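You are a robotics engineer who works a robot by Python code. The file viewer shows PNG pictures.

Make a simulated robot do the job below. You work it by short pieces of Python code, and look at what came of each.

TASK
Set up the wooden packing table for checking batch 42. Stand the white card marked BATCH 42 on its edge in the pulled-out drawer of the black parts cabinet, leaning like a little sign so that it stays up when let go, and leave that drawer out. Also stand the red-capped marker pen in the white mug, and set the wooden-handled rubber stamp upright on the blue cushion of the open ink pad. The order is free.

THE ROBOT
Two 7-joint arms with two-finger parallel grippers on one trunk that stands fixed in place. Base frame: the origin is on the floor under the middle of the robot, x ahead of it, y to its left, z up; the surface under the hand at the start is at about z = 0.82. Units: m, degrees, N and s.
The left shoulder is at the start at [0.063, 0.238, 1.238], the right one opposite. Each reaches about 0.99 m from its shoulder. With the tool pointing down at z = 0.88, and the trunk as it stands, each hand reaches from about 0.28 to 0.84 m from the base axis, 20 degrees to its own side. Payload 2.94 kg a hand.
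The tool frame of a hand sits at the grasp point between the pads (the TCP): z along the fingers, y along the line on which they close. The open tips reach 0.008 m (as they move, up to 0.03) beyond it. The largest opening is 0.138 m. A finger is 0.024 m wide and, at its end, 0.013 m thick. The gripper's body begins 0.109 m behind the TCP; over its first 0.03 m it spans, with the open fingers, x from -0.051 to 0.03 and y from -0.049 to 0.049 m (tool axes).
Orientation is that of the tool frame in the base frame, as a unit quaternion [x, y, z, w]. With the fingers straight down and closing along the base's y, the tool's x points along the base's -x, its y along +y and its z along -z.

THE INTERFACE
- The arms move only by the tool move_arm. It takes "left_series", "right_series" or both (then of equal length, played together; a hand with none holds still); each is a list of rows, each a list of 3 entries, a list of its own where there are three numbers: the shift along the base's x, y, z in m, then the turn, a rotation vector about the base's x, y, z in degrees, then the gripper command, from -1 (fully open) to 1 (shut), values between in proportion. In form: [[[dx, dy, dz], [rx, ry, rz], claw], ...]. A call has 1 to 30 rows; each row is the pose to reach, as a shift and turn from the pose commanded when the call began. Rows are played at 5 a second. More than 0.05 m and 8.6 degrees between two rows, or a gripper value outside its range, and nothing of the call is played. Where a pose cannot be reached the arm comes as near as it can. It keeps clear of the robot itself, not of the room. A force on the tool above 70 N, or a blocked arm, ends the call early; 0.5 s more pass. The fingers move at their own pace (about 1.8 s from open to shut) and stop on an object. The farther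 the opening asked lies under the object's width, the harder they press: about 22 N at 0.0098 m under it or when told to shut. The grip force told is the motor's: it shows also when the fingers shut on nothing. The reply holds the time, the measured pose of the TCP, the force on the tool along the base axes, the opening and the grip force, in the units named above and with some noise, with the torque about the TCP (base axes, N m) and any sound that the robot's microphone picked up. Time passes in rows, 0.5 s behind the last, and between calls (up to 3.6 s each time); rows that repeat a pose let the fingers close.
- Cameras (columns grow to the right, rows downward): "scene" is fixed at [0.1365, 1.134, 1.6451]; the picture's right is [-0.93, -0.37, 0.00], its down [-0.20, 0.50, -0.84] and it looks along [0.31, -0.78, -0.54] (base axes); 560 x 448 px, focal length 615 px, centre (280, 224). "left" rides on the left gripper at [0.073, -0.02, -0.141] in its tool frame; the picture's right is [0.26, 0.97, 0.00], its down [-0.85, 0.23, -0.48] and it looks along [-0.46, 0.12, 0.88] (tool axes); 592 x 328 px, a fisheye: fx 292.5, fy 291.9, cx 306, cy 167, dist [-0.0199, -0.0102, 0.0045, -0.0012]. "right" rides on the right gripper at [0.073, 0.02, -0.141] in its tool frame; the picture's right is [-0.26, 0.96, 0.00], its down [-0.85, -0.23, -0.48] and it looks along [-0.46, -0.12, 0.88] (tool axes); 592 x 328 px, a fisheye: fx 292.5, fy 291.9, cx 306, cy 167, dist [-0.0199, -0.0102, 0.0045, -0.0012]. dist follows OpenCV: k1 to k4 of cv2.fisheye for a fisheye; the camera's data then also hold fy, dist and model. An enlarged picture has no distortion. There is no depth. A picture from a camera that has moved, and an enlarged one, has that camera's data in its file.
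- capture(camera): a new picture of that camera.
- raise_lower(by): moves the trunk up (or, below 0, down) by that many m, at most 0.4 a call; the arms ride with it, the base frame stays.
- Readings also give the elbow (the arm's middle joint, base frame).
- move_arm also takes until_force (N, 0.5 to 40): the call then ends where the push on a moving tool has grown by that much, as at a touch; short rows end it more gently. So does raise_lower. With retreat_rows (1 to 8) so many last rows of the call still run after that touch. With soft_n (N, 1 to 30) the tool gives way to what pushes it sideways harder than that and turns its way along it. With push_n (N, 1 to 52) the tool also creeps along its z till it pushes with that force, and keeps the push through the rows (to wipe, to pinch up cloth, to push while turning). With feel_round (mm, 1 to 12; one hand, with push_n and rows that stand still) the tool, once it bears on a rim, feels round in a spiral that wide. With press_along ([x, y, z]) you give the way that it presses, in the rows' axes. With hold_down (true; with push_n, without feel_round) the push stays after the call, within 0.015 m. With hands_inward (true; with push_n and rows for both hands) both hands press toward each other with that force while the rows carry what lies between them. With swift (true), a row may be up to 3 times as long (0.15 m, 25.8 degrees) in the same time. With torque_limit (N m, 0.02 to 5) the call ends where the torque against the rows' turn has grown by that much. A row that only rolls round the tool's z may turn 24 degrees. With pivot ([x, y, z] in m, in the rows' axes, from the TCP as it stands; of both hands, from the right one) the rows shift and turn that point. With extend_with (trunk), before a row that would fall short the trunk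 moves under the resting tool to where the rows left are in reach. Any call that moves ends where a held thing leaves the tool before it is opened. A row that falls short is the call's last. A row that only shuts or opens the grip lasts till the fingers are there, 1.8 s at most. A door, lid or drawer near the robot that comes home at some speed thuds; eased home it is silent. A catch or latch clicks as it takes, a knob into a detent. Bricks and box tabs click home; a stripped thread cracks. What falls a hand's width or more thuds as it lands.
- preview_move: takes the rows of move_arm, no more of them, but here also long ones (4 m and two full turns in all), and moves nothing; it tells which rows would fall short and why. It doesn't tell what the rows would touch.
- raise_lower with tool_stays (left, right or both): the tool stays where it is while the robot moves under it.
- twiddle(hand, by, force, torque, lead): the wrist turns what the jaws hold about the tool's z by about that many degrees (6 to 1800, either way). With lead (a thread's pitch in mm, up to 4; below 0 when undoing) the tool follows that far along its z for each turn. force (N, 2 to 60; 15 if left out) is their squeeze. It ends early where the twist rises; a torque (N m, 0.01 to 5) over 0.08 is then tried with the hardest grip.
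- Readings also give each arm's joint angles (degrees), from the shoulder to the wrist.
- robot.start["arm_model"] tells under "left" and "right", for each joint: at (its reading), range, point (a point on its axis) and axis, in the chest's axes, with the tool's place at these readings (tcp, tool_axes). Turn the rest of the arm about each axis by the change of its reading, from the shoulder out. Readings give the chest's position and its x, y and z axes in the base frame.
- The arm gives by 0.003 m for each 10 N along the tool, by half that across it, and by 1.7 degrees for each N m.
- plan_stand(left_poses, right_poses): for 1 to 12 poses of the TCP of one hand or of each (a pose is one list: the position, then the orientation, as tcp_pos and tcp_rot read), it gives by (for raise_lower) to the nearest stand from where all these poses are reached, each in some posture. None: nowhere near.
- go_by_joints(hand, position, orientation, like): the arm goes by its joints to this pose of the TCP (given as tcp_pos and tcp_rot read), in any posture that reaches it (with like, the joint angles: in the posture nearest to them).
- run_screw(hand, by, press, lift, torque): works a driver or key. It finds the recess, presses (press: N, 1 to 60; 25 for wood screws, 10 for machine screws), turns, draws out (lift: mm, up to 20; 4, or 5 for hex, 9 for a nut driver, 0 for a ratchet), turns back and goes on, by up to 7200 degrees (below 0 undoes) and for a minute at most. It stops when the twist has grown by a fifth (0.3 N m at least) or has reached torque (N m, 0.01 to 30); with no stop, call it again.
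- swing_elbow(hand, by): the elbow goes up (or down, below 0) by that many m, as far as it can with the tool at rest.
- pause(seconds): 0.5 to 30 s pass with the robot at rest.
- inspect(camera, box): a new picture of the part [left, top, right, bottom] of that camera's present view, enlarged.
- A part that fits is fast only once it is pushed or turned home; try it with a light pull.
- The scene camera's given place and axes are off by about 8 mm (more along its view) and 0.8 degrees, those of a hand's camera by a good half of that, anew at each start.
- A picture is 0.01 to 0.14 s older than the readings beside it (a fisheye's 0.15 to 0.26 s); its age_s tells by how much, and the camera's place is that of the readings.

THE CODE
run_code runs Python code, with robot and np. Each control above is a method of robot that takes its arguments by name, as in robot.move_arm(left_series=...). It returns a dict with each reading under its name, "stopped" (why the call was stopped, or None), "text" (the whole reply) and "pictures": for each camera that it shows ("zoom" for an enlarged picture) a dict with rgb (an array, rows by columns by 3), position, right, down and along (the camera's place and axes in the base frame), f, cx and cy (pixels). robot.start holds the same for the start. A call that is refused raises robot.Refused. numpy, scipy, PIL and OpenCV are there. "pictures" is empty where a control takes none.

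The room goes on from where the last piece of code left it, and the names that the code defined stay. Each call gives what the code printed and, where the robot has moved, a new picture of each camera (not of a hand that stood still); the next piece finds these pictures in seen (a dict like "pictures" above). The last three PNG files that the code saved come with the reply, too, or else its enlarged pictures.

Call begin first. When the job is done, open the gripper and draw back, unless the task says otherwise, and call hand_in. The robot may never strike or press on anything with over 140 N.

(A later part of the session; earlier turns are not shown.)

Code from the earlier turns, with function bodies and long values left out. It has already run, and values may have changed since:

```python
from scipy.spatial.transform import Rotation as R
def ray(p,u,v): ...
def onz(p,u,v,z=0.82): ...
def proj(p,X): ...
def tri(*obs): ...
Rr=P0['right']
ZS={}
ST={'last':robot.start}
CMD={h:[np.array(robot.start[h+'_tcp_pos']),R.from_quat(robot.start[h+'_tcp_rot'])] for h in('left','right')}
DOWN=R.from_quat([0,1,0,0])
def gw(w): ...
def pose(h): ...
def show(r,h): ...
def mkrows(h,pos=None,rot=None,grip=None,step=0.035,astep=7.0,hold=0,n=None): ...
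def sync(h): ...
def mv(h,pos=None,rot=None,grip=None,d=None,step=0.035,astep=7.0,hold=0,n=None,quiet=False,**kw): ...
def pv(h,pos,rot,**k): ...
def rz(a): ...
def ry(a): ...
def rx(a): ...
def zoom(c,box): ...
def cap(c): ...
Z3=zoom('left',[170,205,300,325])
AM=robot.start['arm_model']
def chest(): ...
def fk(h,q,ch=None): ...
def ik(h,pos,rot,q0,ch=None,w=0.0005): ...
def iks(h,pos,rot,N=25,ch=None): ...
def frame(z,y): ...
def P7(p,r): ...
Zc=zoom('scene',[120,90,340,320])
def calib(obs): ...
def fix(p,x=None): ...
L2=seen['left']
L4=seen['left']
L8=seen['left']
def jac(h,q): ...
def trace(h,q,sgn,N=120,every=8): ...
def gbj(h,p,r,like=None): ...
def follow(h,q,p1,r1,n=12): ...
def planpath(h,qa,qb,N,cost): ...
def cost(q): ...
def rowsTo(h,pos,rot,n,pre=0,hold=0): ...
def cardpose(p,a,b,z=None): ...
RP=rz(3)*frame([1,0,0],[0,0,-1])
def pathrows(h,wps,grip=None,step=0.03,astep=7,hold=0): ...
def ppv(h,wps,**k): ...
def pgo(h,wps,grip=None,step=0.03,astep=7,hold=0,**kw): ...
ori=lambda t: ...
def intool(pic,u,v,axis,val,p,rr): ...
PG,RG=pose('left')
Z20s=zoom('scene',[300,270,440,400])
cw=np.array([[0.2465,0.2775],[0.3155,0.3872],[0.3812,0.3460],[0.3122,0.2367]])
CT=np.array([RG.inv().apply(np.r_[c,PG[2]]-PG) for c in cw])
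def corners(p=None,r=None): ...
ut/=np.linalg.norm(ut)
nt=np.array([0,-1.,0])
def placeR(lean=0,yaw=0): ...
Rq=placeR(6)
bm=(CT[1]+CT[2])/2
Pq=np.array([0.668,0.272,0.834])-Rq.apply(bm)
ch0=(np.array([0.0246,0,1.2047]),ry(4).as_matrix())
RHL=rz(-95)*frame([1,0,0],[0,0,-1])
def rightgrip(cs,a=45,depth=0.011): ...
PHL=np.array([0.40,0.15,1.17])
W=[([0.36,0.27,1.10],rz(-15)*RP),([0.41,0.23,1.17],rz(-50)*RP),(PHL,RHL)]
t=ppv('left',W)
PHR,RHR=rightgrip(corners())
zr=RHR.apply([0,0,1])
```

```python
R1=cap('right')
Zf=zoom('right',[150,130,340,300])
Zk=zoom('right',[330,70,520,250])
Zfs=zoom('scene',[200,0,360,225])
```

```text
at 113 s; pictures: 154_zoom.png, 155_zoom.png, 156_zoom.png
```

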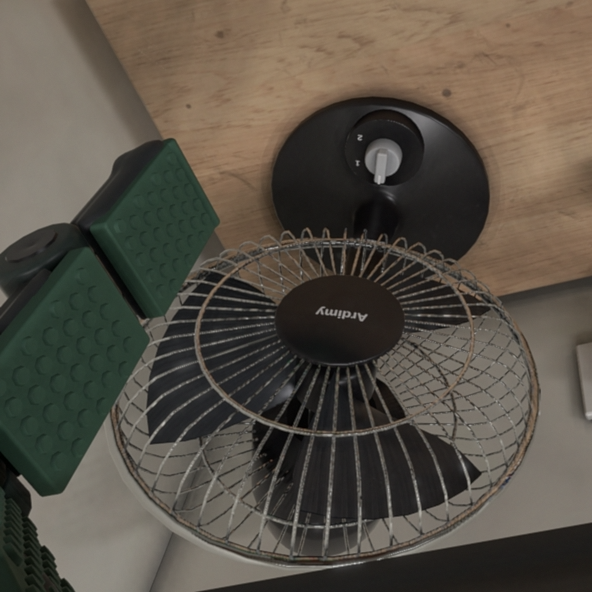

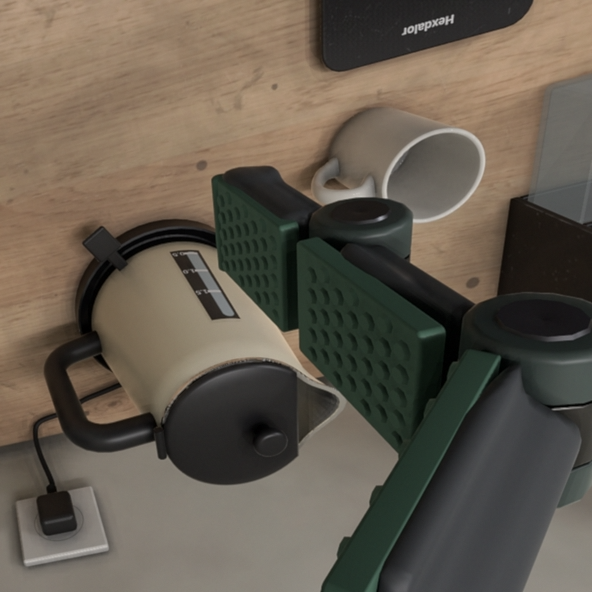

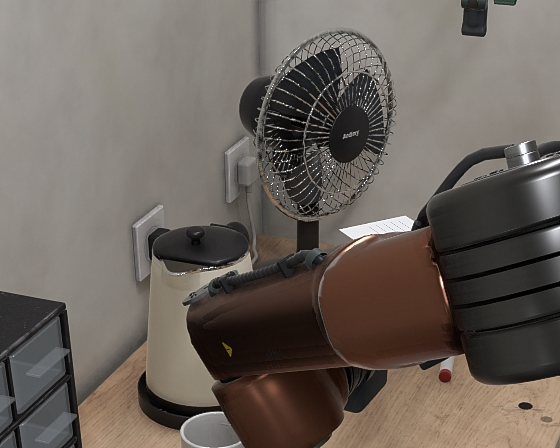

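```python
print('fan hub',tri((Zf,341,315),(fix(Zfs),351,134)))
print('kettle knob',tri((Zk,271,442),(fix(Zfs),195,231),(Rr,314,255)))
print('spout',tri((Zk,347,405),(Rr,357,236),(fix(Zfs),173,273)))
print('socket',tri((Zk,57,514),(Rr,252,277)))
print('mug',tri((Zk,436,174),(Rr,404,122),(ZS[2],380,367)),tri((L4,31,180),(L2,81,169),(L8,88,252),(ZS[2],380,367)))
pre=PHR-0.10*zr
WR=[]
for t in(0.25,0.5,0.75,1.0):
    p=CMD['right'][0]*(1-t)+pre*t+np.array([-0.03,0,0])*np.sin(np.pi*t)
    WR.append((p,rx(90*t)*rz(-180*t)*DOWN if t<1 else RHR))
ppv('right',WR,astep=8)
q=ST['last']['right_joint angles']
for p,r_ in WR:
    q,e=follow('right',q,p,r_);T,rr,pts=fk('right',q);print(np.round(q),round(e,4),'el',pts[3],'wr',pts[5],'cam',T+rr.apply([0.073,0.02,-0.141]))
```

```text
fan hub (array([ 0.6482, -0.434 ,  1.0907]), [0.0024, 0.0024])
kettle knob (array([ 0.7335, -0.1112,  1.057 ]), [0.0021, 0.008, 0.0066])
spout (array([ 0.7344, -0.0455,  1.0323]), [0.0015, 0.0047, 0.0053])
socket (array([ 0.8773, -0.2822,  0.9407]), [0.0007, 0.0007])
mug (array([0.6241, 0.078 , 0.9132]), [0.0046, 0.0046, 0.0057]) (array([0.6347, 0.0712, 0.9062]), [0.0029, 0.0028, 0.0033, 0.0017])
28 rows
every row is in reach
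[ 57.  79. -34. 111. -67.  91. -87.] 0.0 el [ 0.2183 -0.5785  1.3826] wr [ 0.423  -0.3261  1.5063] cam [ 0.3855 -0.221   1.4244]
[ 41.  81. -33. 115. -55.  67. -55.] 0.0 el [ 0.1748 -0.5978  1.3477] wr [ 0.4172 -0.3575  1.4175] cam [ 0.4372 -0.224   1.3871]
[ 30.  74. -39. 114. -41.  50. -31.] 0.0 el [ 0.1664 -0.5904  1.2774] wr [ 0.429  -0.3614  1.301 ] cam [ 0.4947 -0.2399  1.2912]
[ 28.  58. -48. 102. -22.  52. -14.] 0.0 el [ 0.1935 -0.5389  1.1837] wr [ 0.4738 -0.3282  1.1684] cam [ 0.5372 -0.2067  1.1491]
at 113 s; pictures: scene
```

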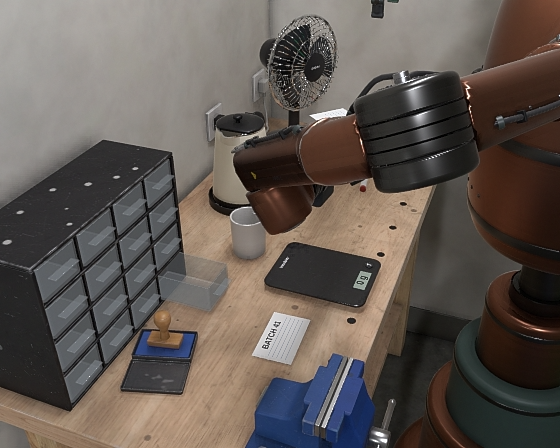

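```python
pgo('right',WR,astep=8,grip=gw(0.03),hold=1)
Z21=zoom('right',[220,40,400,220])
Z21l=zoom('left',[220,40,400,220])
print([proj(Z21,c).round() for c in corners()])
```

```text
t 119.5 right pos [0.454, -0.0719, 1.1679] rot [-0.703, -0.029, 0.028, 0.71] F [-0.2, 0.2, -0.8] T [0.01, 0.0, 0.05] w 0.0303 gf 0.1 
   J [31.2, 60.5, -53.9, 103.2, -16.1, 50.8, -18.9] elb [0.2001, -0.5455, 1.205] stop None
    ["right joints allow a turn about the tool's z of: [250.0, -190.0]"]
[array([305., 238.]), array([236.,  39.]), array([282., 264.]), array([340., 399.])]
at 119 s; pictures: scene, right, 160_zoom.png, 161_zoom.png
```

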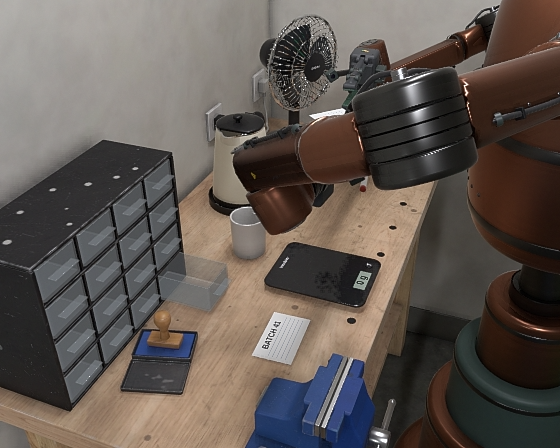

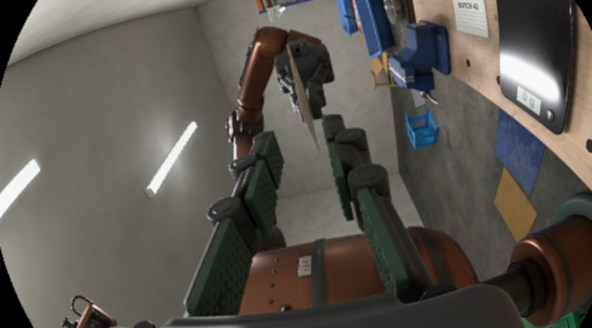

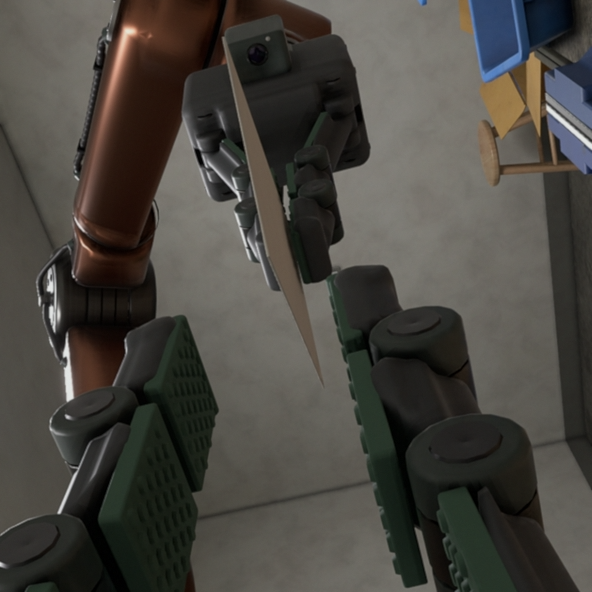

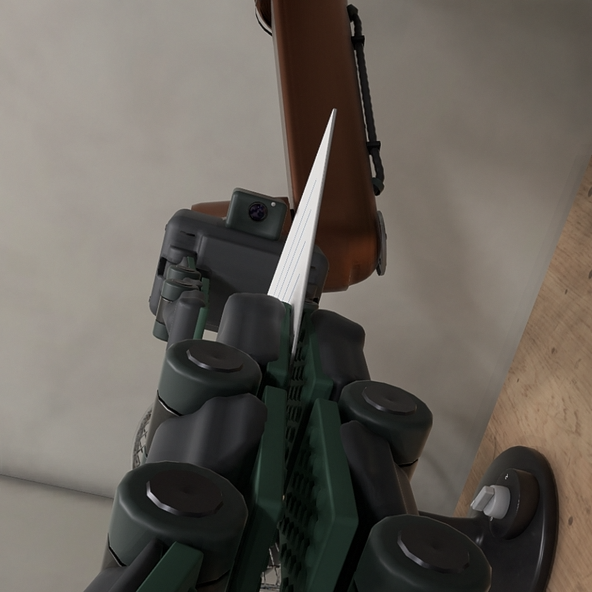

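```python
p,rr=pose('right')
for q in[(183,316),(329,277)]: print(intool(Z21,*q,0,0.011,p,rr),intool(Z21,*q,2,0.029,p,rr))
cs=corners()
for i,q in((1,(224,38)),(3,(324,388)),(2,(268,262))):
    o,d=ray(Z21,*q);X=o+d*((cs[i]-o)@d);print(i,X,cs[i],X-cs[i])
print(proj(Z21l,cs[3]),'seen (334,109)')
o,d=ray(Z21l,334,109);X=o+d*((cs[3]-o)@d);print(X-cs[3])
print('c3 tri',tri((Z21l,334,109),(Z21,324,388)))
mv('right',PHR-0.05*zr+[0,0,0.001],RHR,step=0.012,hold=2)
Z22=zoom('right',[230,30,400,200]);print([proj(Z22,c).round() for c in corners()])
```

```text
[ 0.011  -0.0205  0.0341] [ 0.0128 -0.0194  0.029 ]
[0.011  0.0122 0.0349] [0.013  0.0123 0.029 ]
1 [0.4974 0.0758 1.1737] [0.4962 0.076  1.1704] [ 0.0012 -0.0001  0.0033]
3 [0.3531 0.1032 1.1757] [0.3476 0.1004 1.1703] [0.0054 0.0028 0.0054]
2 [0.4477 0.0169 1.1737] [0.4462 0.0167 1.1702] [0.0016 0.0002 0.0035]
[344.0632 119.9185] seen (334,109)
[-0.0016 -0.0003  0.0027]
c3 tri (array([0.3455, 0.1161, 1.1757]), [0.0011, 0.0011])
t 120.9 right pos [0.4494, -0.022, 1.1697] rot [-0.704, -0.028, 0.028, 0.709] F [0.3, 0.5, 0.1] T [-0.01, -0.02, 0.01] w 0.0303 gf 0.1 
   J [33.7, 56.0, -56.1, 105.2, -18.8, 44.3, -16.7] elb [0.2199, -0.5273, 1.19] stop None
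    ["right joints allow a turn about the tool's z of: [250.0, -190.0]"]
[array([296., 325.]), array([213.,  89.]), array([272., 382.]), array([338., 520.])]
at 121 s; pictures: scene, right, 164_zoom.png
```

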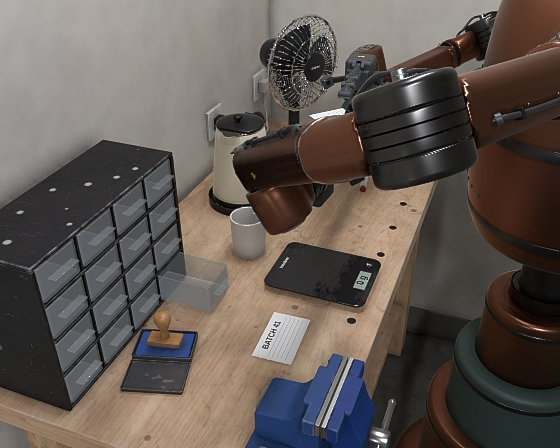

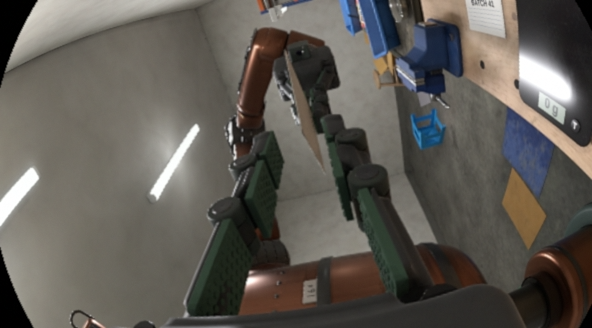

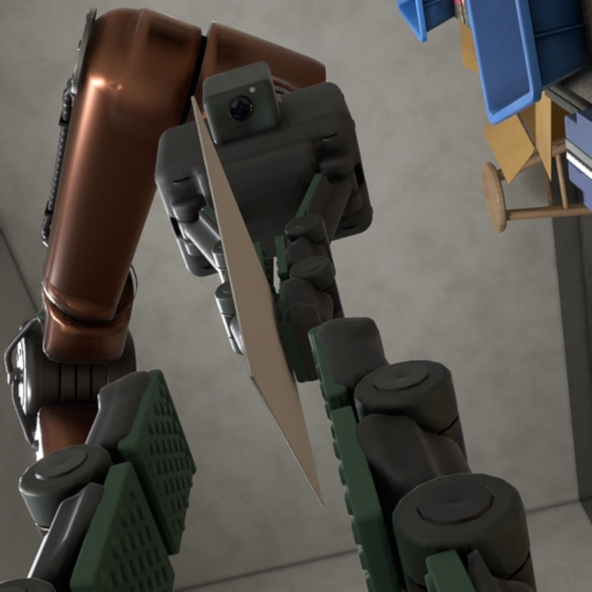

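```python
PHR,RHR=rightgrip(corners(),depth=0.007);zr=RHR.apply([0,0,1])
mv('right',PHR+[0,0,0.0007],RHR,step=0.006,hold=2,grip=gw(0.018))
Z23=zoom('right',[240,60,380,200])
p,rr=pose('right');print('corner in right tool',rr.inv().apply(corners()[2]-p),[proj(Z23,c).round() for c in corners()])
Z23l=zoom('left',[240,50,390,200])
Z23s=zoom('scene',[290,60,390,140])
```

```text
t 123.0 right pos [0.4443, 0.0235, 1.1696] rot [-0.704, -0.028, 0.028, 0.709] F [0.8, -1.1, -0.3] T [0.0, 0.01, 0.04] w 0.0185 gf 0.1 
   J [36.1, 51.3, -58.7, 105.6, -21.2, 38.9, -15.0] elb [0.2397, -0.503, 1.176] stop None
    ["right joints allow a turn about the tool's z of: [260.0, -190.0]"]
corner in right tool [ 0.0013 -0.0007 -0.0068] [array([316., 313.]), array([182., -12.]), array([273., 463.]), array([377., 603.])]
at 123 s; pictures: scene, right, 167_zoom.png, 168_zoom.png, 169_zoom.png
```

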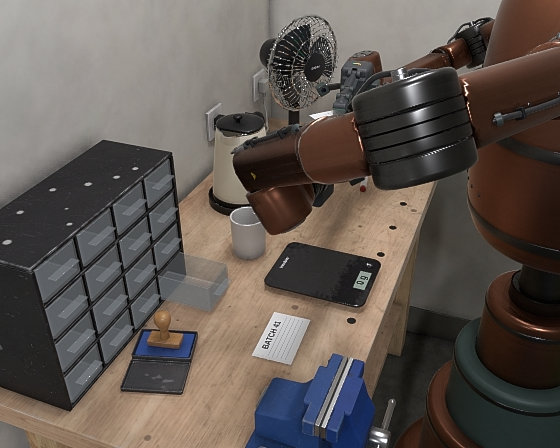

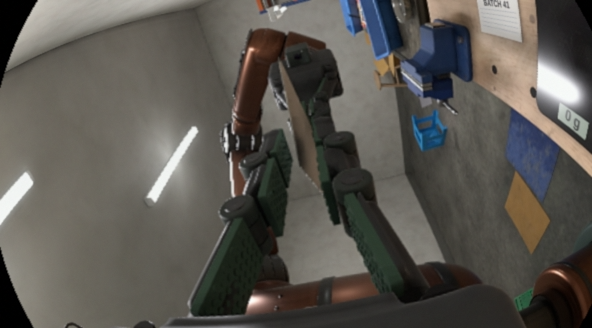

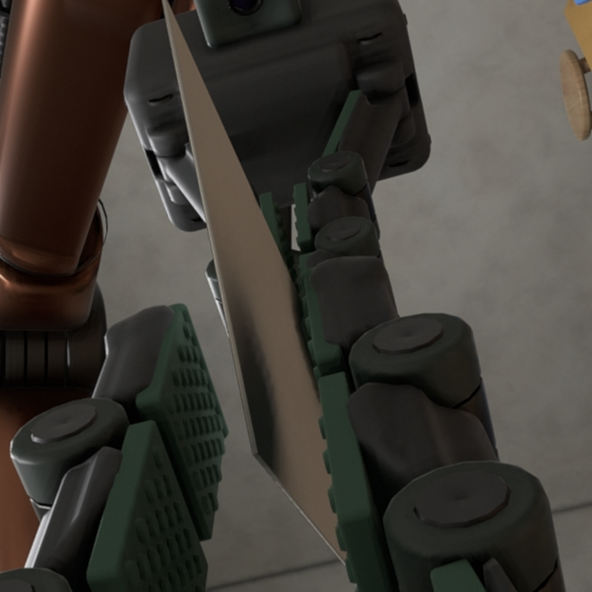

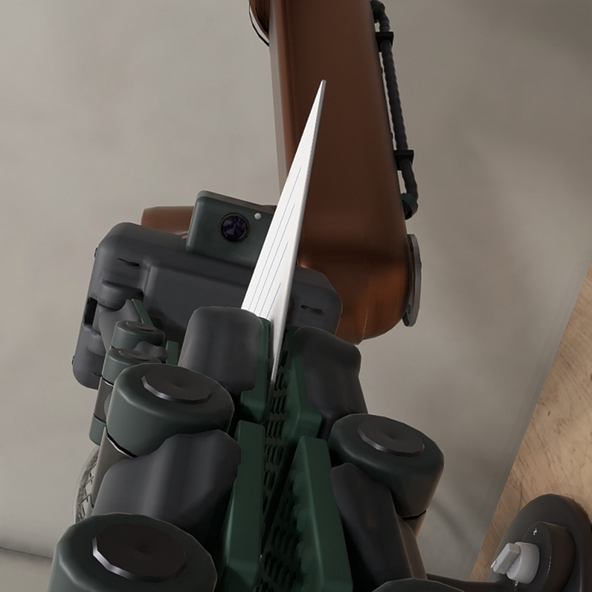

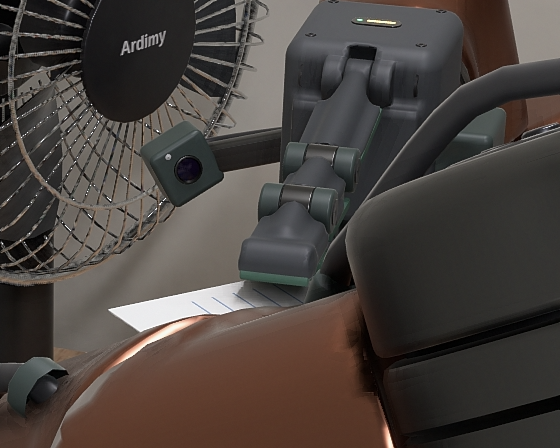

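```python
mv('right',grip=gw(0.007),hold=1,quiet=True)
r=mv('right',grip=1.0,hold=4);show(r,'left')
Z24=zoom('right',[240,40,400,200])
CW=corners()
p,rr=pose('right');CTR=rr.inv().apply(CW-p);print(CTR)
```

```text
t 125.4 right pos [0.444, 0.0235, 1.1693] rot [-0.704, -0.028, 0.028, 0.71] F [-0.7, 1.2, 0.4] T [0.04, 0.03, -0.06] w 0.0027 gf 18.6 
   J [36.0, 51.3, -58.6, 105.7, -21.2, 38.8, -15.1] elb [0.2381, -0.5008, 1.1725] stop None
    ["right joints allow a turn about the tool's z of: [260.0, -190.0]"]
t 125.4 left pos [0.4001, 0.1503, 1.1706] rot [0.034, 0.708, -0.704, -0.032] F [-0.4, 0.4, 0.4] T [0.05, 0.03, -0.05] w 0.0024 gf 18.0 
   J [66.9, 82.5, -90.5, 109.4, -164.5, -58.8, -34.9] elb [0.2159, 0.5746, 1.3967] stop None
    ["right joints allow a turn about the tool's z of: [260.0, -190.0]"]
[[-0.0359 -0.0002  0.1394]
 [ 0.056  -0.0006  0.048 ]
 [ 0.0013 -0.001  -0.0071]
 [-0.0901 -0.0005  0.0843]]
at 125 s; pictures: scene, right, 173_zoom.png
```

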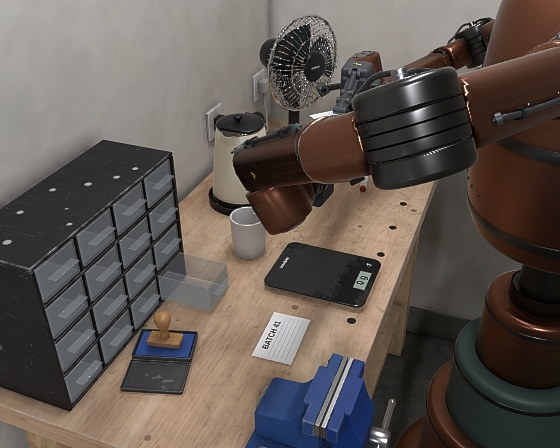

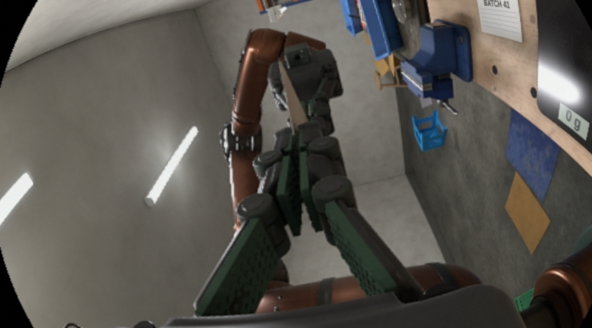

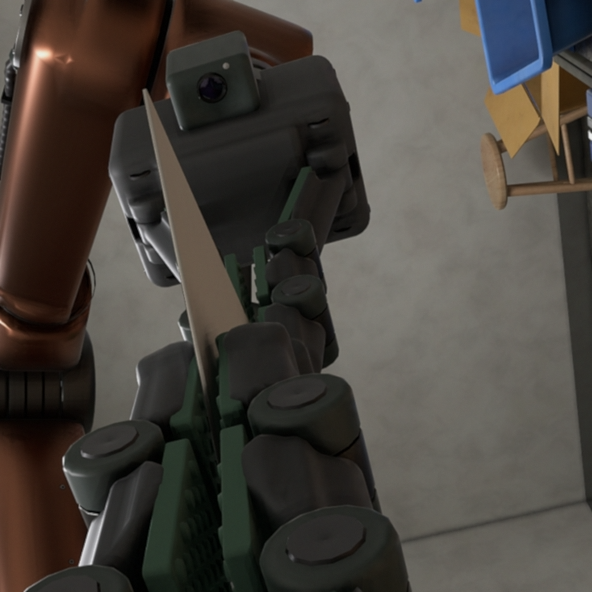

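```python
mv('left',grip=gw(0.03),hold=2,quiet=True)
zl=CMD['left'][1].apply([0,0,1])
mv('left',d=-0.09*zl,step=0.015,hold=1)
Z25=zoom('right',[240,40,400,200])
Z25l=zoom('left',[220,30,400,210])
W=[([0.42,0.30,1.15],rz(-45)*RP),([0.42,0.33,1.10],rz(-25)*ry(15)*RP)]
ppv('left',W)
```

```text
t 128.5 left pos [0.4059, 0.2396, 1.1693] rot [0.033, 0.708, -0.704, -0.033] F [0.9, -0.6, 0.2] T [-0.02, -0.01, -0.01] w 0.0299 gf 0.0 
   J [70.7, 87.2, -98.1, 100.3, -164.3, -73.3, -35.3] elb [0.1926, 0.5872, 1.4171] stop None
    ["left joints allow a turn about the tool's z of: [130.0, -220.0]"]
12 rows
every row is in reach
at 129 s; pictures: scene, left, 177_zoom.png, 178_zoom.png
```

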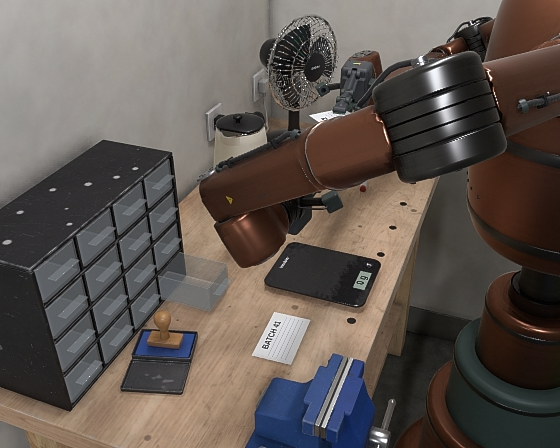

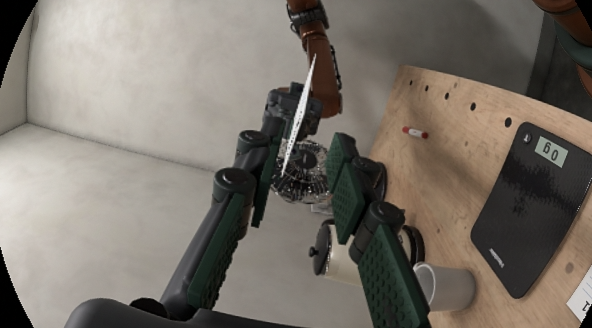

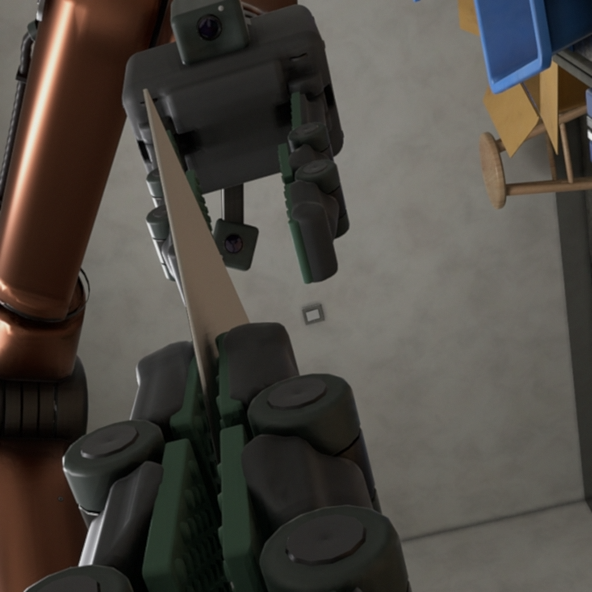

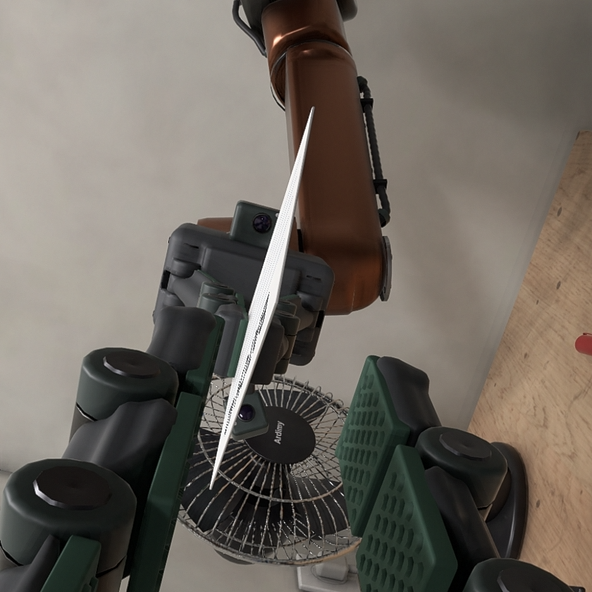

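```python
W=[([0.42,0.33,1.19],rz(-55)*RP),([0.42,0.40,1.20],rz(-30)*ry(25)*RP)]
t=ppv('left',W)
if 'every row' in t: pgo('left',W,grip=gw(0.10))
CTR[:,1]=0
def cornersR(p=None,r=None):
    if p is None: p,r=pose('right')
    return p+r.apply(CTR)
utr=CTR[1]-CTR[0]+CTR[2]-CTR[3];utr/=np.linalg.norm(utr);ntr=np.array([0,-1.,0])
def placeR(lean=0,yaw=0,roll=0):
    U=ry(lean).apply([0,0,1]);N=ry(lean).apply([-1,0,0])
    A=np.c_[U,N,np.cross(U,N)];B=np.c_[utr,ntr,np.cross(utr,ntr)]
    return rz(yaw)*rx(roll)*R.from_matrix(A@B.T)
bmr=(CTR[0]+CTR[3])/2
Rq=placeR(5);Pq=np.array([0.670,0.272,0.834])-Rq.apply(bmr);print(Pq,Rq.as_matrix().round(2),cornersR(Pq,Rq))
R0=placeR(0)
t=ppv('right',[([0.50,0.10,1.17],R0)])
if 'every row' in t: pgo('right',[([0.50,0.10,1.17],R0)],hold=1)
```

```text
13 rows
every row is in reach
t 131.7 left pos [0.4208, 0.4024, 1.2007] rot [-0.432, 0.726, -0.452, 0.288] F [0.3, -0.2, -0.2] T [0.0, -0.01, -0.01] w 0.1004 gf 0.1 
   J [56.8, 129.3, -82.9, 132.3, -141.4, -13.2, -35.6] elb [-0.0445, 0.5707, 1.5361] stop None
    ["left joints allow a turn about the tool's z of: [150.0, -240.0]"]
[0.6808 0.2373 0.9571] [[ 0.06  1.   -0.06]
 [ 0.71  0.    0.71]
 [ 0.71 -0.09 -0.7 ]] [[0.67   0.3107 0.8337]
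 [0.6813 0.3108 0.9628]
 [0.6813 0.2332 0.963 ]
 [0.67   0.2333 0.8343]]
14 rows
every row is in reach
t 135.1 right pos [0.4987, 0.0985, 1.1687] rot [0.652, 0.653, 0.272, -0.272] F [0.1, 0.4, -0.5] T [-0.02, -0.01, 0.02] w 0.0027 gf 18.1 
   J [78.1, 46.2, -74.3, 96.7, -68.5, 45.1, -35.5] elb [0.3826, -0.4083, 1.3551] stop None
    ["right joints allow a turn about the tool's z of: [320.0, -140.0]"]
at 135 s; pictures: scene, right, left
```

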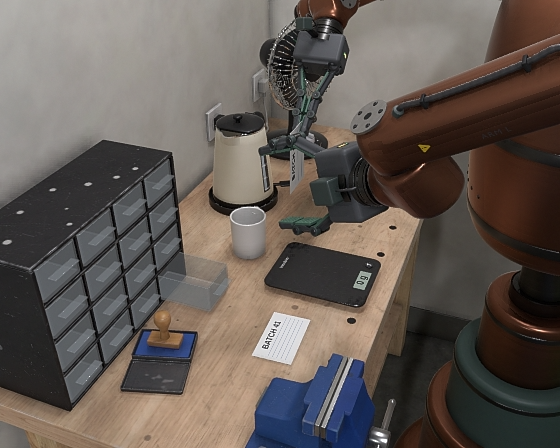

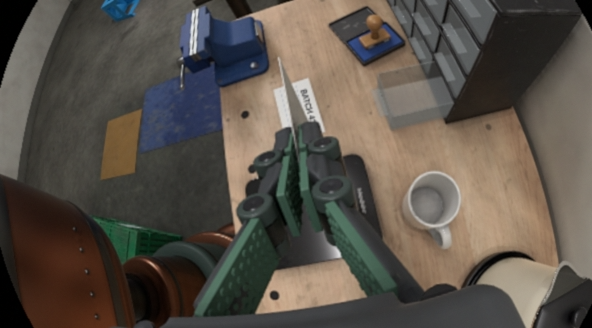

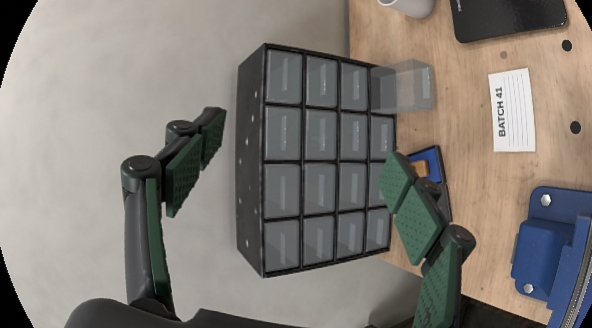

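```python
r=robot.raise_lower(by=-0.18,tool_stays='right');ST['last']=r;sync('left');sync('right');show(r,'right');show(r,'left');print(chest())
Z26=zoom('right',[355,0,535,160])
L10=cap('left')
Z27=zoom('left',[290,10,450,150])
Z28=zoom('scene',[130,200,250,320])
```

```text
t 138.6 right pos [0.4991, 0.1008, 1.1704] rot [0.652, 0.653, 0.272, -0.272] F [0.1, -0.7, -1.0] T [-0.01, -0.02, -0.03] w 0.0027 gf 18.6 
   J [96.0, 51.6, -65.8, 98.1, -59.8, 57.0, -26.0] elb [0.4051, -0.4063, 1.2733] stop None
t 138.6 left pos [0.4201, 0.401, 1.0214] rot [-0.431, 0.726, -0.452, 0.288] F [0.2, 0.5, -0.8] T [0.06, 0.01, -0.01] w 0.1004 gf 0.0 
   J [34.0, 135.0, -70.5, 131.4, -116.6, -28.5, -60.0] elb [0.0083, 0.5389, 1.4091] stop None
(array([0.0313, 0.0004, 1.1802]), array([[ 0.9964,  0.    ,  0.0852],
       [ 0.    ,  1.    ,  0.0003],
       [-0.0852, -0.0003,  0.9964]]))
at 139 s; pictures: scene, left, 187_zoom.png, 189_zoom.png, 190_zoom.png
```

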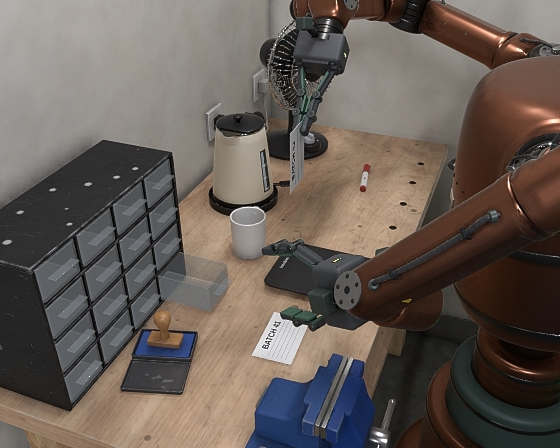

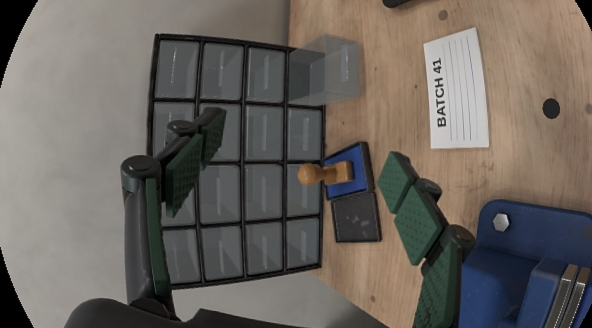

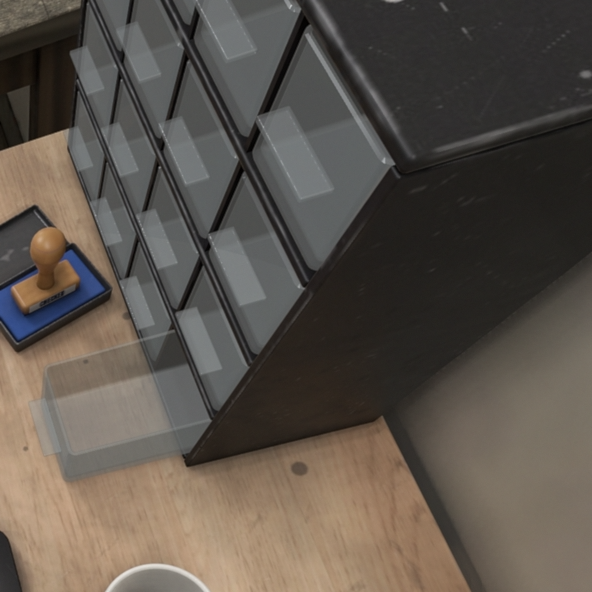

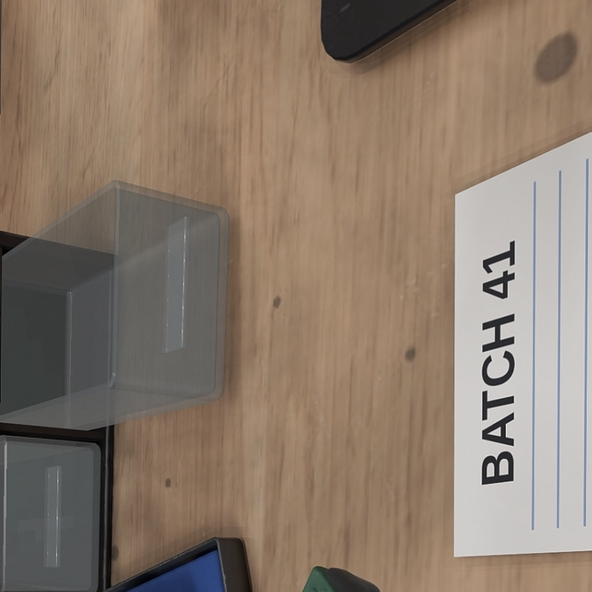

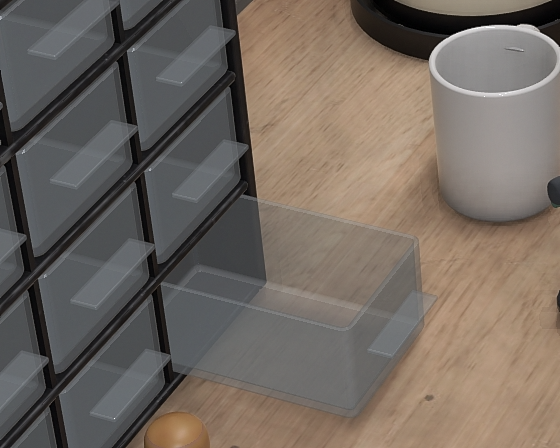

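```python
F28=fix(Z28)
print('rim -y',tri((F28,418,237),(Z27,115,181),(Z3,208,165)),tri((F28,418,237),(Z26,67,451)))
print('rim +y',tri((F28,349,330),(Z3,442,205)),tri((F28,349,330),(Z26,48,366)))
print('handle -y',tri((F28,248,145),(Z26,200,374)),'+y',tri((F28,191,200),(Z26,175,313)))
for q in[(248,145),(191,200)]:
    o,d=ray(F28,*q);print([o+d*(y-o[1])/d[1] for y in(0.247,0.297)])
print('own handle',tri((F28,437,297),(Z27,186,217)),tri((F28,391,354),(Z27,181,351)))
print('cab corner top',tri((Z26,402,172),(fix(Zc),167,122),(L10,155,34)),'bottom',tri((Z26,187,465),(F28,266,281)))
print('rim at cabinet',tri((F28,243,196),(Z26,213,420)))
print('floor back',onz(Z3,200,385,0.833),onz(Z3,380,412,0.833),tri((Z3,200,385),(F28,198,266)))
Pa=np.array([0.655,0.272,0.91])-R0.apply(bmr)
W=[(Pa+[-0.03,-0.02,0.04],R0),(Pa,R0),(Pq,Rq)]
ppv('right',W)
q=ST['last']['right_joint angles']
for p,r_ in W:
    q,e=follow('right',q,p,r_);T,rr,pts=fk('right',q);print(np.round(q),round(e,4),'el',pts[3],pts[4],'wr',pts[5],'cam',T+rr.apply([0.073,0.02,-0.141]))
```

```text
rim -y (array([0.613 , 0.229 , 0.8901]), [0.001, 0.0016, 0.0009]) (array([0.606 , 0.2385, 0.899 ]), [0.001, 0.001])
rim +y (array([0.6107, 0.3157, 0.8912]), [0.0004, 0.0004]) (array([0.6095, 0.3202, 0.8954]), [0.0017, 0.0017])
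handle -y (array([0.7   , 0.2514, 0.9448]), [0.0007, 0.0007]) +y (array([0.7018, 0.307 , 0.9438]), [0.0021, 0.0021])
[array([0.7036, 0.247 , 0.9416]), array([0.6715, 0.297 , 0.9813])]
[array([0.7452, 0.247 , 0.8938]), array([0.7107, 0.297 , 0.9362])]
own handle (array([0.5933, 0.2467, 0.8663]), [0.0009, 0.0009]) (array([0.5933, 0.3028, 0.8677]), [0.0019, 0.0019])
cab corner top (array([0.7163, 0.2234, 1.121 ]), [0.0032, 0.0032, 0.0001]) bottom (array([0.715 , 0.2269, 0.8305]), [0.0004, 0.0004])
rim at cabinet (array([0.7187, 0.2351, 0.8957]), [0.0004, 0.0004])
floor back [0.7584 0.232  0.833 ] [0.7568 0.3135 0.833 ] (array([0.7568, 0.2322, 0.8339]), [0.0006, 0.0006])
12 rows
every row is in reach
[ 94.  27. -71.  63. -60.  56. -43.] 0.0 el [ 0.4495 -0.2617  1.2097] [ 0.5386 -0.1891  1.2142] wr [0.625  0.0354 1.255 ] cam [0.645  0.169  1.2248]
[ 92.  20. -72.  52. -59.  57. -51.] 0.0 el [ 0.4494 -0.2238  1.1841] [ 0.545  -0.1598  1.1816] wr [0.655  0.0554 1.215 ] cam [0.675  0.189  1.1848]
[ 87.  11. -72.  35. -55.  61. -62.] 0.0 el [ 0.44   -0.1802  1.1375] [ 0.5443 -0.1345  1.1211] wr [0.6966 0.0554 1.1379] cam [0.7139 0.189  1.106 ]
at 139 s; pictures: scene
```

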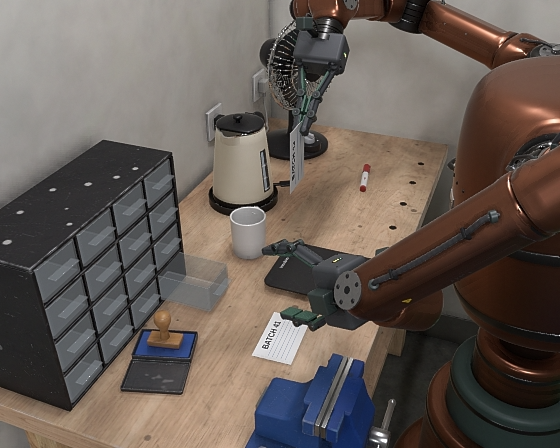

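```python
def axes(h,q,ch=None):
    m=AM[h]; Rm=np.eye(3); out=[];cp,cR=ch or chest()
    for i in range(7):
        a=np.array(m['axis'][i]);a/=np.linalg.norm(a);out.append(cR@Rm@a)
        Rm=Rm@R.from_rotvec(a*np.radians(q[i]-m['at'][i])).as_matrix()
    return np.array(out)
def forearm(h,q,ch=None):
    T,rr,pts=fk(h,q,ch);A=axes(h,q,ch);a=A[4]*np.sign(A[4]@(pts[5]-pts[4]))
    end=pts[4]+a*(a@(pts[5]-pts[4]));return pts[4],end,pts[5]
def kdist(X):
    r=np.hypot(X[0]-0.7335,X[1]+0.111);dz=max(0,X[2]-1.04);dr=max(0,r-0.068)
    return min(np.hypot(dr,dz),np.linalg.norm(X-[0.7335,-0.111,1.06])-0.012)
def kclear(h,q,ch=None):
    a,e,w=forearm(h,q,ch);e2=e+(e-w)*0.4
    return min(kdist(a+(e-a)*t) for t in np.linspace(0,1,12)),kdist(e2),e
for qq in iks('right',Pq,Rq,N=40):
    if qq[0]>70: print('   ',np.round(qq),kclear('right',qq))
print(kclear('right',q))
Za=zoom('scene',[280,0,500,90])
```

```text
[ 114.    9. -145.   54.   42.   48.  -97.] elbow [ 0.426  -0.1315  1.2771]
[ 115.    5. -129.   41. -162.  -51.  106.] elbow [ 0.4148 -0.1007  1.2784]
[ 101.   15. -115.   44.   -3.   49.  -76.] elbow [ 0.4448 -0.1797  1.2139]
[105.  15. -97.  52. 152. -47. 127.] elbow [ 0.44   -0.1666  1.2458]
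[ 92.  13. -87.  37. -37.  56. -65.] elbow [ 0.444  -0.1851  1.1617]
[ 86.  11. -68.  34. -59.  62. -61.] elbow [ 0.4388 -0.1784  1.132 ]
[ 88.  15. -63.  59. 107. -58. 144.] elbow [ 0.4448 -0.1999  1.151 ]
[ 82.   8. -51.  33. -77.  68. -60.] elbow [ 0.4326 -0.1688  1.1111]
[ 77.   6. -39.  59.  81. -73. 146.] elbow [ 0.4249 -0.1724  1.081 ]
[ 72.  -7. -13.  56.  56. -87. 139.] elbow [ 0.3928 -0.1107  1.0465]
[  76.   -4.   -6.   34. -123.   82.  -61.] elbow [ 0.4101 -0.1307  1.0704]
[ 77. -21.  19.  51.  27. -95. 127.] elbow [ 0.3626 -0.0421  1.0628]
[  75.  -13.   24.   38. -152.   90.  -67.] elbow [ 0.389  -0.0918  1.057 ]
[115. -21. 137.  33. -65. -79.  97.] elbow [ 0.364  -0.0021  1.2223]
    [ 82.   8. -51.  33. -77.  68. -60.] (np.float64(0.06707212375483838), np.float64(0.057215737986496484), array([0.7263, 0.0155, 1.0952]))
    [ 92.  13. -87.  37. -37.  56. -65.] (np.float64(0.07362469914179068), np.float64(0.05349659315902068), array([0.7204, 0.0134, 1.0936]))
    [ 101.   15. -115.   44.   -3.   49.  -76.] (np.float64(0.07620472502739485), np.float64(0.05006109857686291), array([0.7081, 0.0104, 1.0916]))
    [115. -21. 137.  33. -65. -79.  97.] (np.float64(0.20682555038514386), np.float64(0.23293327289268514), array([0.6932, 0.1013, 1.1844]))
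    [ 115.    5. -129.   41. -162.  -51.  106.] (np.float64(0.20669208471701375), np.float64(0.23312640760852218), array([0.6819, 0.0997, 1.1837]))
    [  76.   -4.   -6.   34. -123.   82.  -61.] (np.float64(0.0669271374162376), np.float64(0.05582284348498195), array([0.7243, 0.0148, 1.0946]))
    [ 72.  -7. -13.  56.  56. -87. 139.] (np.float64(0.1631563773430689), np.float64(0.22001042031199217), array([0.6499, 0.0856, 1.1723]))
    [ 86.  11. -68.  34. -59.  62. -61.] (np.float64(0.07013561538900318), np.float64(0.05604093532113401), array([0.7246, 0.0149, 1.0947]))
    [  75.  -13.   24.   38. -152.   90.  -67.] (np.float64(0.07267404952238887), np.float64(0.052374135982711414), array([0.7181, 0.0127, 1.093 ]))
    [ 88.  15. -63.  59. 107. -58. 144.] (np.float64(0.15980000215102938), np.float64(0.2160747191240733), array([0.6459, 0.0823, 1.1694]))
    [ 77. -21.  19.  51.  27. -95. 127.] (np.float64(0.18820481101697903), np.float64(0.2275076681259337), array([0.661 , 0.0925, 1.1783]))
    [ 114.    9. -145.   54.   42.   48.  -97.] (np.float64(0.08158122536382964), np.float64(0.059026956801754855), array([0.6842, 0.0095, 1.0928]))
    [ 77.   6. -39.  59.  81. -73. 146.] (np.float64(0.14766176309715726), np.float64(0.21493263020902392), array([0.6449, 0.0814, 1.1685]))
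    [105.  15. -97.  52. 152. -47. 127.] (np.float64(0.1941234332120397), np.float64(0.22747628052000857), array([0.6609, 0.0925, 1.1783]))
(np.float64(0.07107222207960993), np.float64(0.0556211734335093), array([0.724 , 0.0147, 1.0945]))
at 139 s; pictures: 194_zoom.png
```

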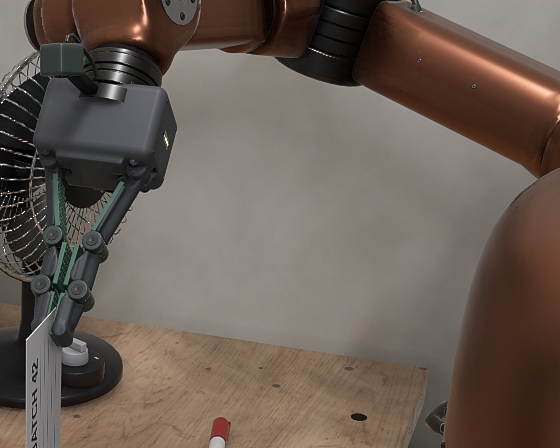

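```python
mv('left',d=[0.0,-0.04,0.02],quiet=True)
Pa=np.array([0.662,0.2725,0.912])-R0.apply(bmr)
pgo('right',[(Pa+[-0.04,-0.02,0.03],R0),(Pa,R0)],step=0.02,hold=2)
print(kclear('right',ST['last']['right_joint angles']))
Z29=zoom('scene',[130,130,290,320])
L11=cap('left');uv=proj(L11,[0.662,0.2725,0.93]);print(uv)
Z30=zoom('left',[uv[0]-90,max(0,uv[1]-70),uv[0]+90,max(0,uv[1]-70)+150])
Z31=zoom('right',[220,0,420,170])
cs=cornersR();print(cs);print([proj(fix(Z29),c).round() for c in cs]);print([proj(Z30,c).round() for c in cs]);print([proj(Z31,c).round() for c in cs])
```

```text
t 142.7 right pos [0.6616, 0.2365, 1.0314] rot [0.652, 0.654, 0.271, -0.273] F [-0.3, -0.8, -0.6] T [-0.02, 0.03, -0.05] w 0.0027 gf 18.7 
   J [91.6, 19.0, -70.6, 49.5, -59.5, 58.1, -52.1] elb [0.4482, -0.2202, 1.1819] stop None
    ["right joints allow a turn about the tool's z of: [270.0, -120.0]"]
(np.float64(0.14427789614638908), np.float64(0.13212175361716338), array([0.7028, 0.0179, 1.178 ]))
[295.19   93.514]
[[0.6611 0.3102 0.9077]
 [0.6613 0.31   1.0373]
 [0.6616 0.2324 1.0373]
 [0.6614 0.2328 0.9081]]
[array([224., 340.]), array([209., 209.]), array([255., 162.]), array([266., 290.])]
[array([341., 388.]), array([ 84., 370.]), array([ 84., 190.]), array([344., 234.])]
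[array([276., 453.]), array([196., 250.]), array([255., 546.]), array([315., 633.])]
at 143 s; pictures: scene, right, left, 197_zoom.png, 199_zoom.png, 200_zoom.png
```

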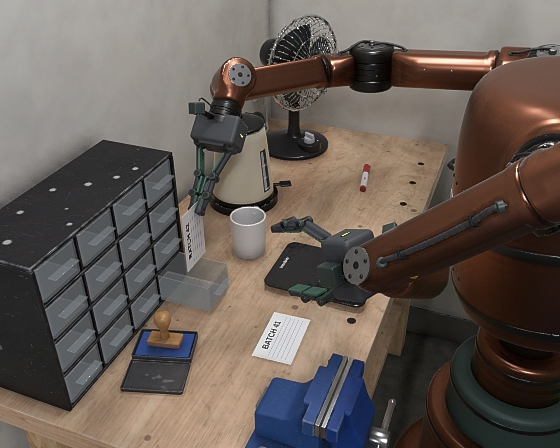

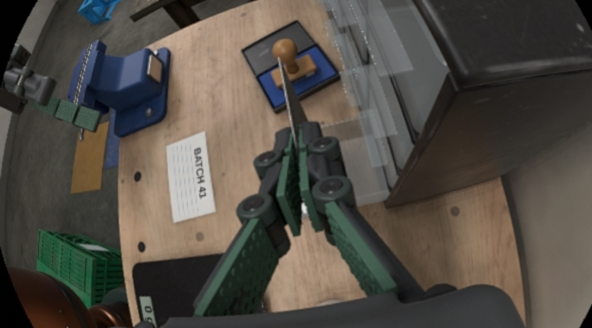

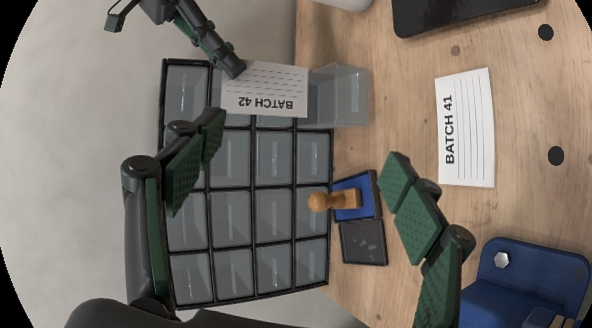

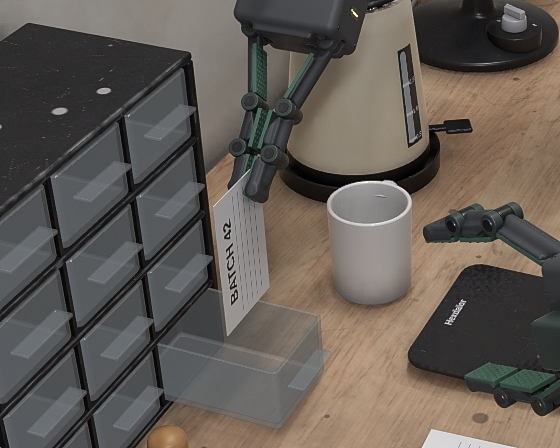

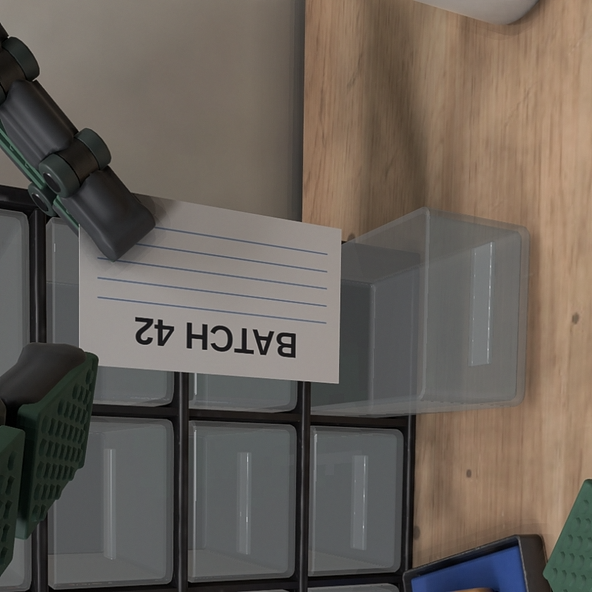

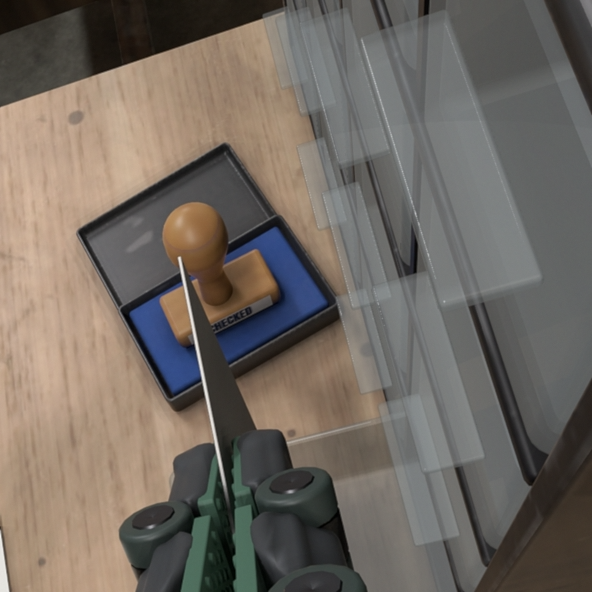

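```python
def onx(p,u,v,x):
    o,d=ray(p,u,v);return o+d*(x-o[0])/d[0]
F29=fix(Z29)
print('card',onx(Z30,341,228,0.6613),onx(Z30,339,383,0.6613),onx(Z30,79,365,0.6613))
print('rim',onx(Z30,427,208,0.612),onx(Z30,419,415,0.612),onx(Z30,311,416,0.717))
print('tri card',tri((Z30,341,228),(F29,270,287)),tri((Z30,339,383),(F29,227,337)))
print('tri rim',tri((Z30,427,208),(F29,321,315)),tri((Z30,419,415),(F29,277,374)))
Z32=zoom('left',[290,50,380,140])
Z33=zoom('scene',[155,235,235,315])
```

```text
card [0.6613 0.23   0.9098] [0.6613 0.3076 0.9091] [0.6613 0.3079 1.0395]
rim [0.612  0.2294 0.8911] [0.612  0.3252 0.8924] [0.717  0.3218 0.897 ]
tri card (array([0.6587, 0.231 , 0.9107]), [0.0005, 0.0005]) (array([0.6592, 0.3079, 0.9101]), [0.0002, 0.0002])
tri rim (array([0.6107, 0.2299, 0.8919]), [0.0001, 0.0001]) (array([0.604 , 0.3254, 0.8986]), [0.0008, 0.0008])
at 143 s; pictures: 202_zoom.png, 203_zoom.png
```

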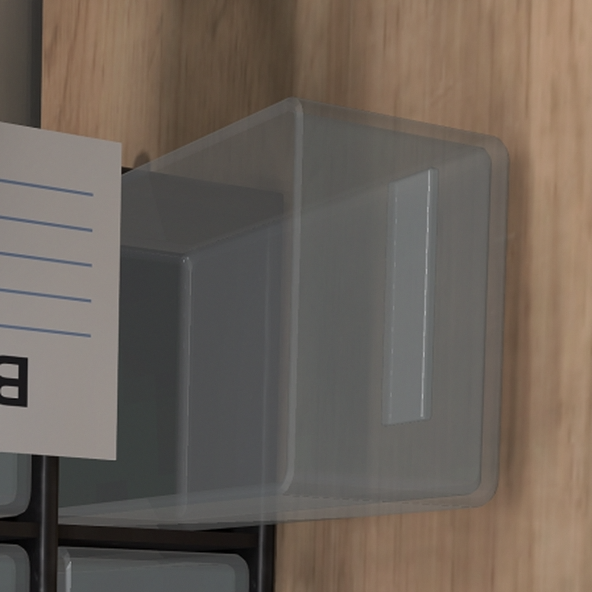

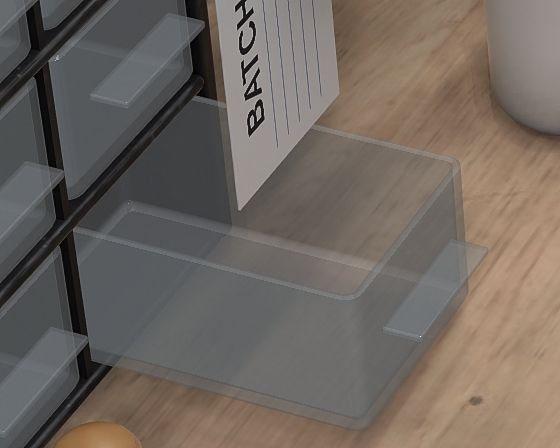

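```python
F33=fix(Z33)
a=onx(Z32,300,96,0.612);b=onx(Z32,291,495,0.612);print('rim',a,b,(a+b)/2)
a=onx(Z32,122,143,0.660);b=onx(Z32,116,460,0.660);print('card',a,b,(a+b)/2)
print('handle',onx(Z32,430,169,0.596),onx(Z32,424,418,0.596))
print(tri((Z32,300,96),(F33,461,160)),tri((Z32,291,495),(F33,355,299)))
print('rim at cab',onx(Z32,58,508,0.717))
```

```text
rim [0.612  0.2285 0.8905] [0.612  0.3183 0.8899] [0.612  0.2734 0.8902]
card [0.66   0.2309 0.9102] [0.66   0.3081 0.9101] [0.66   0.2695 0.9101]
handle [0.596  0.2447 0.8654] [0.596  0.3003 0.8647]
(array([0.6114, 0.2287, 0.8909]), [0.0, 0.0]) (array([0.6089, 0.3183, 0.8927]), [0.0006, 0.0006])
rim at cab [0.717  0.3166 0.8975]
at 143 s; pictures: none, as the robot has not moved
```

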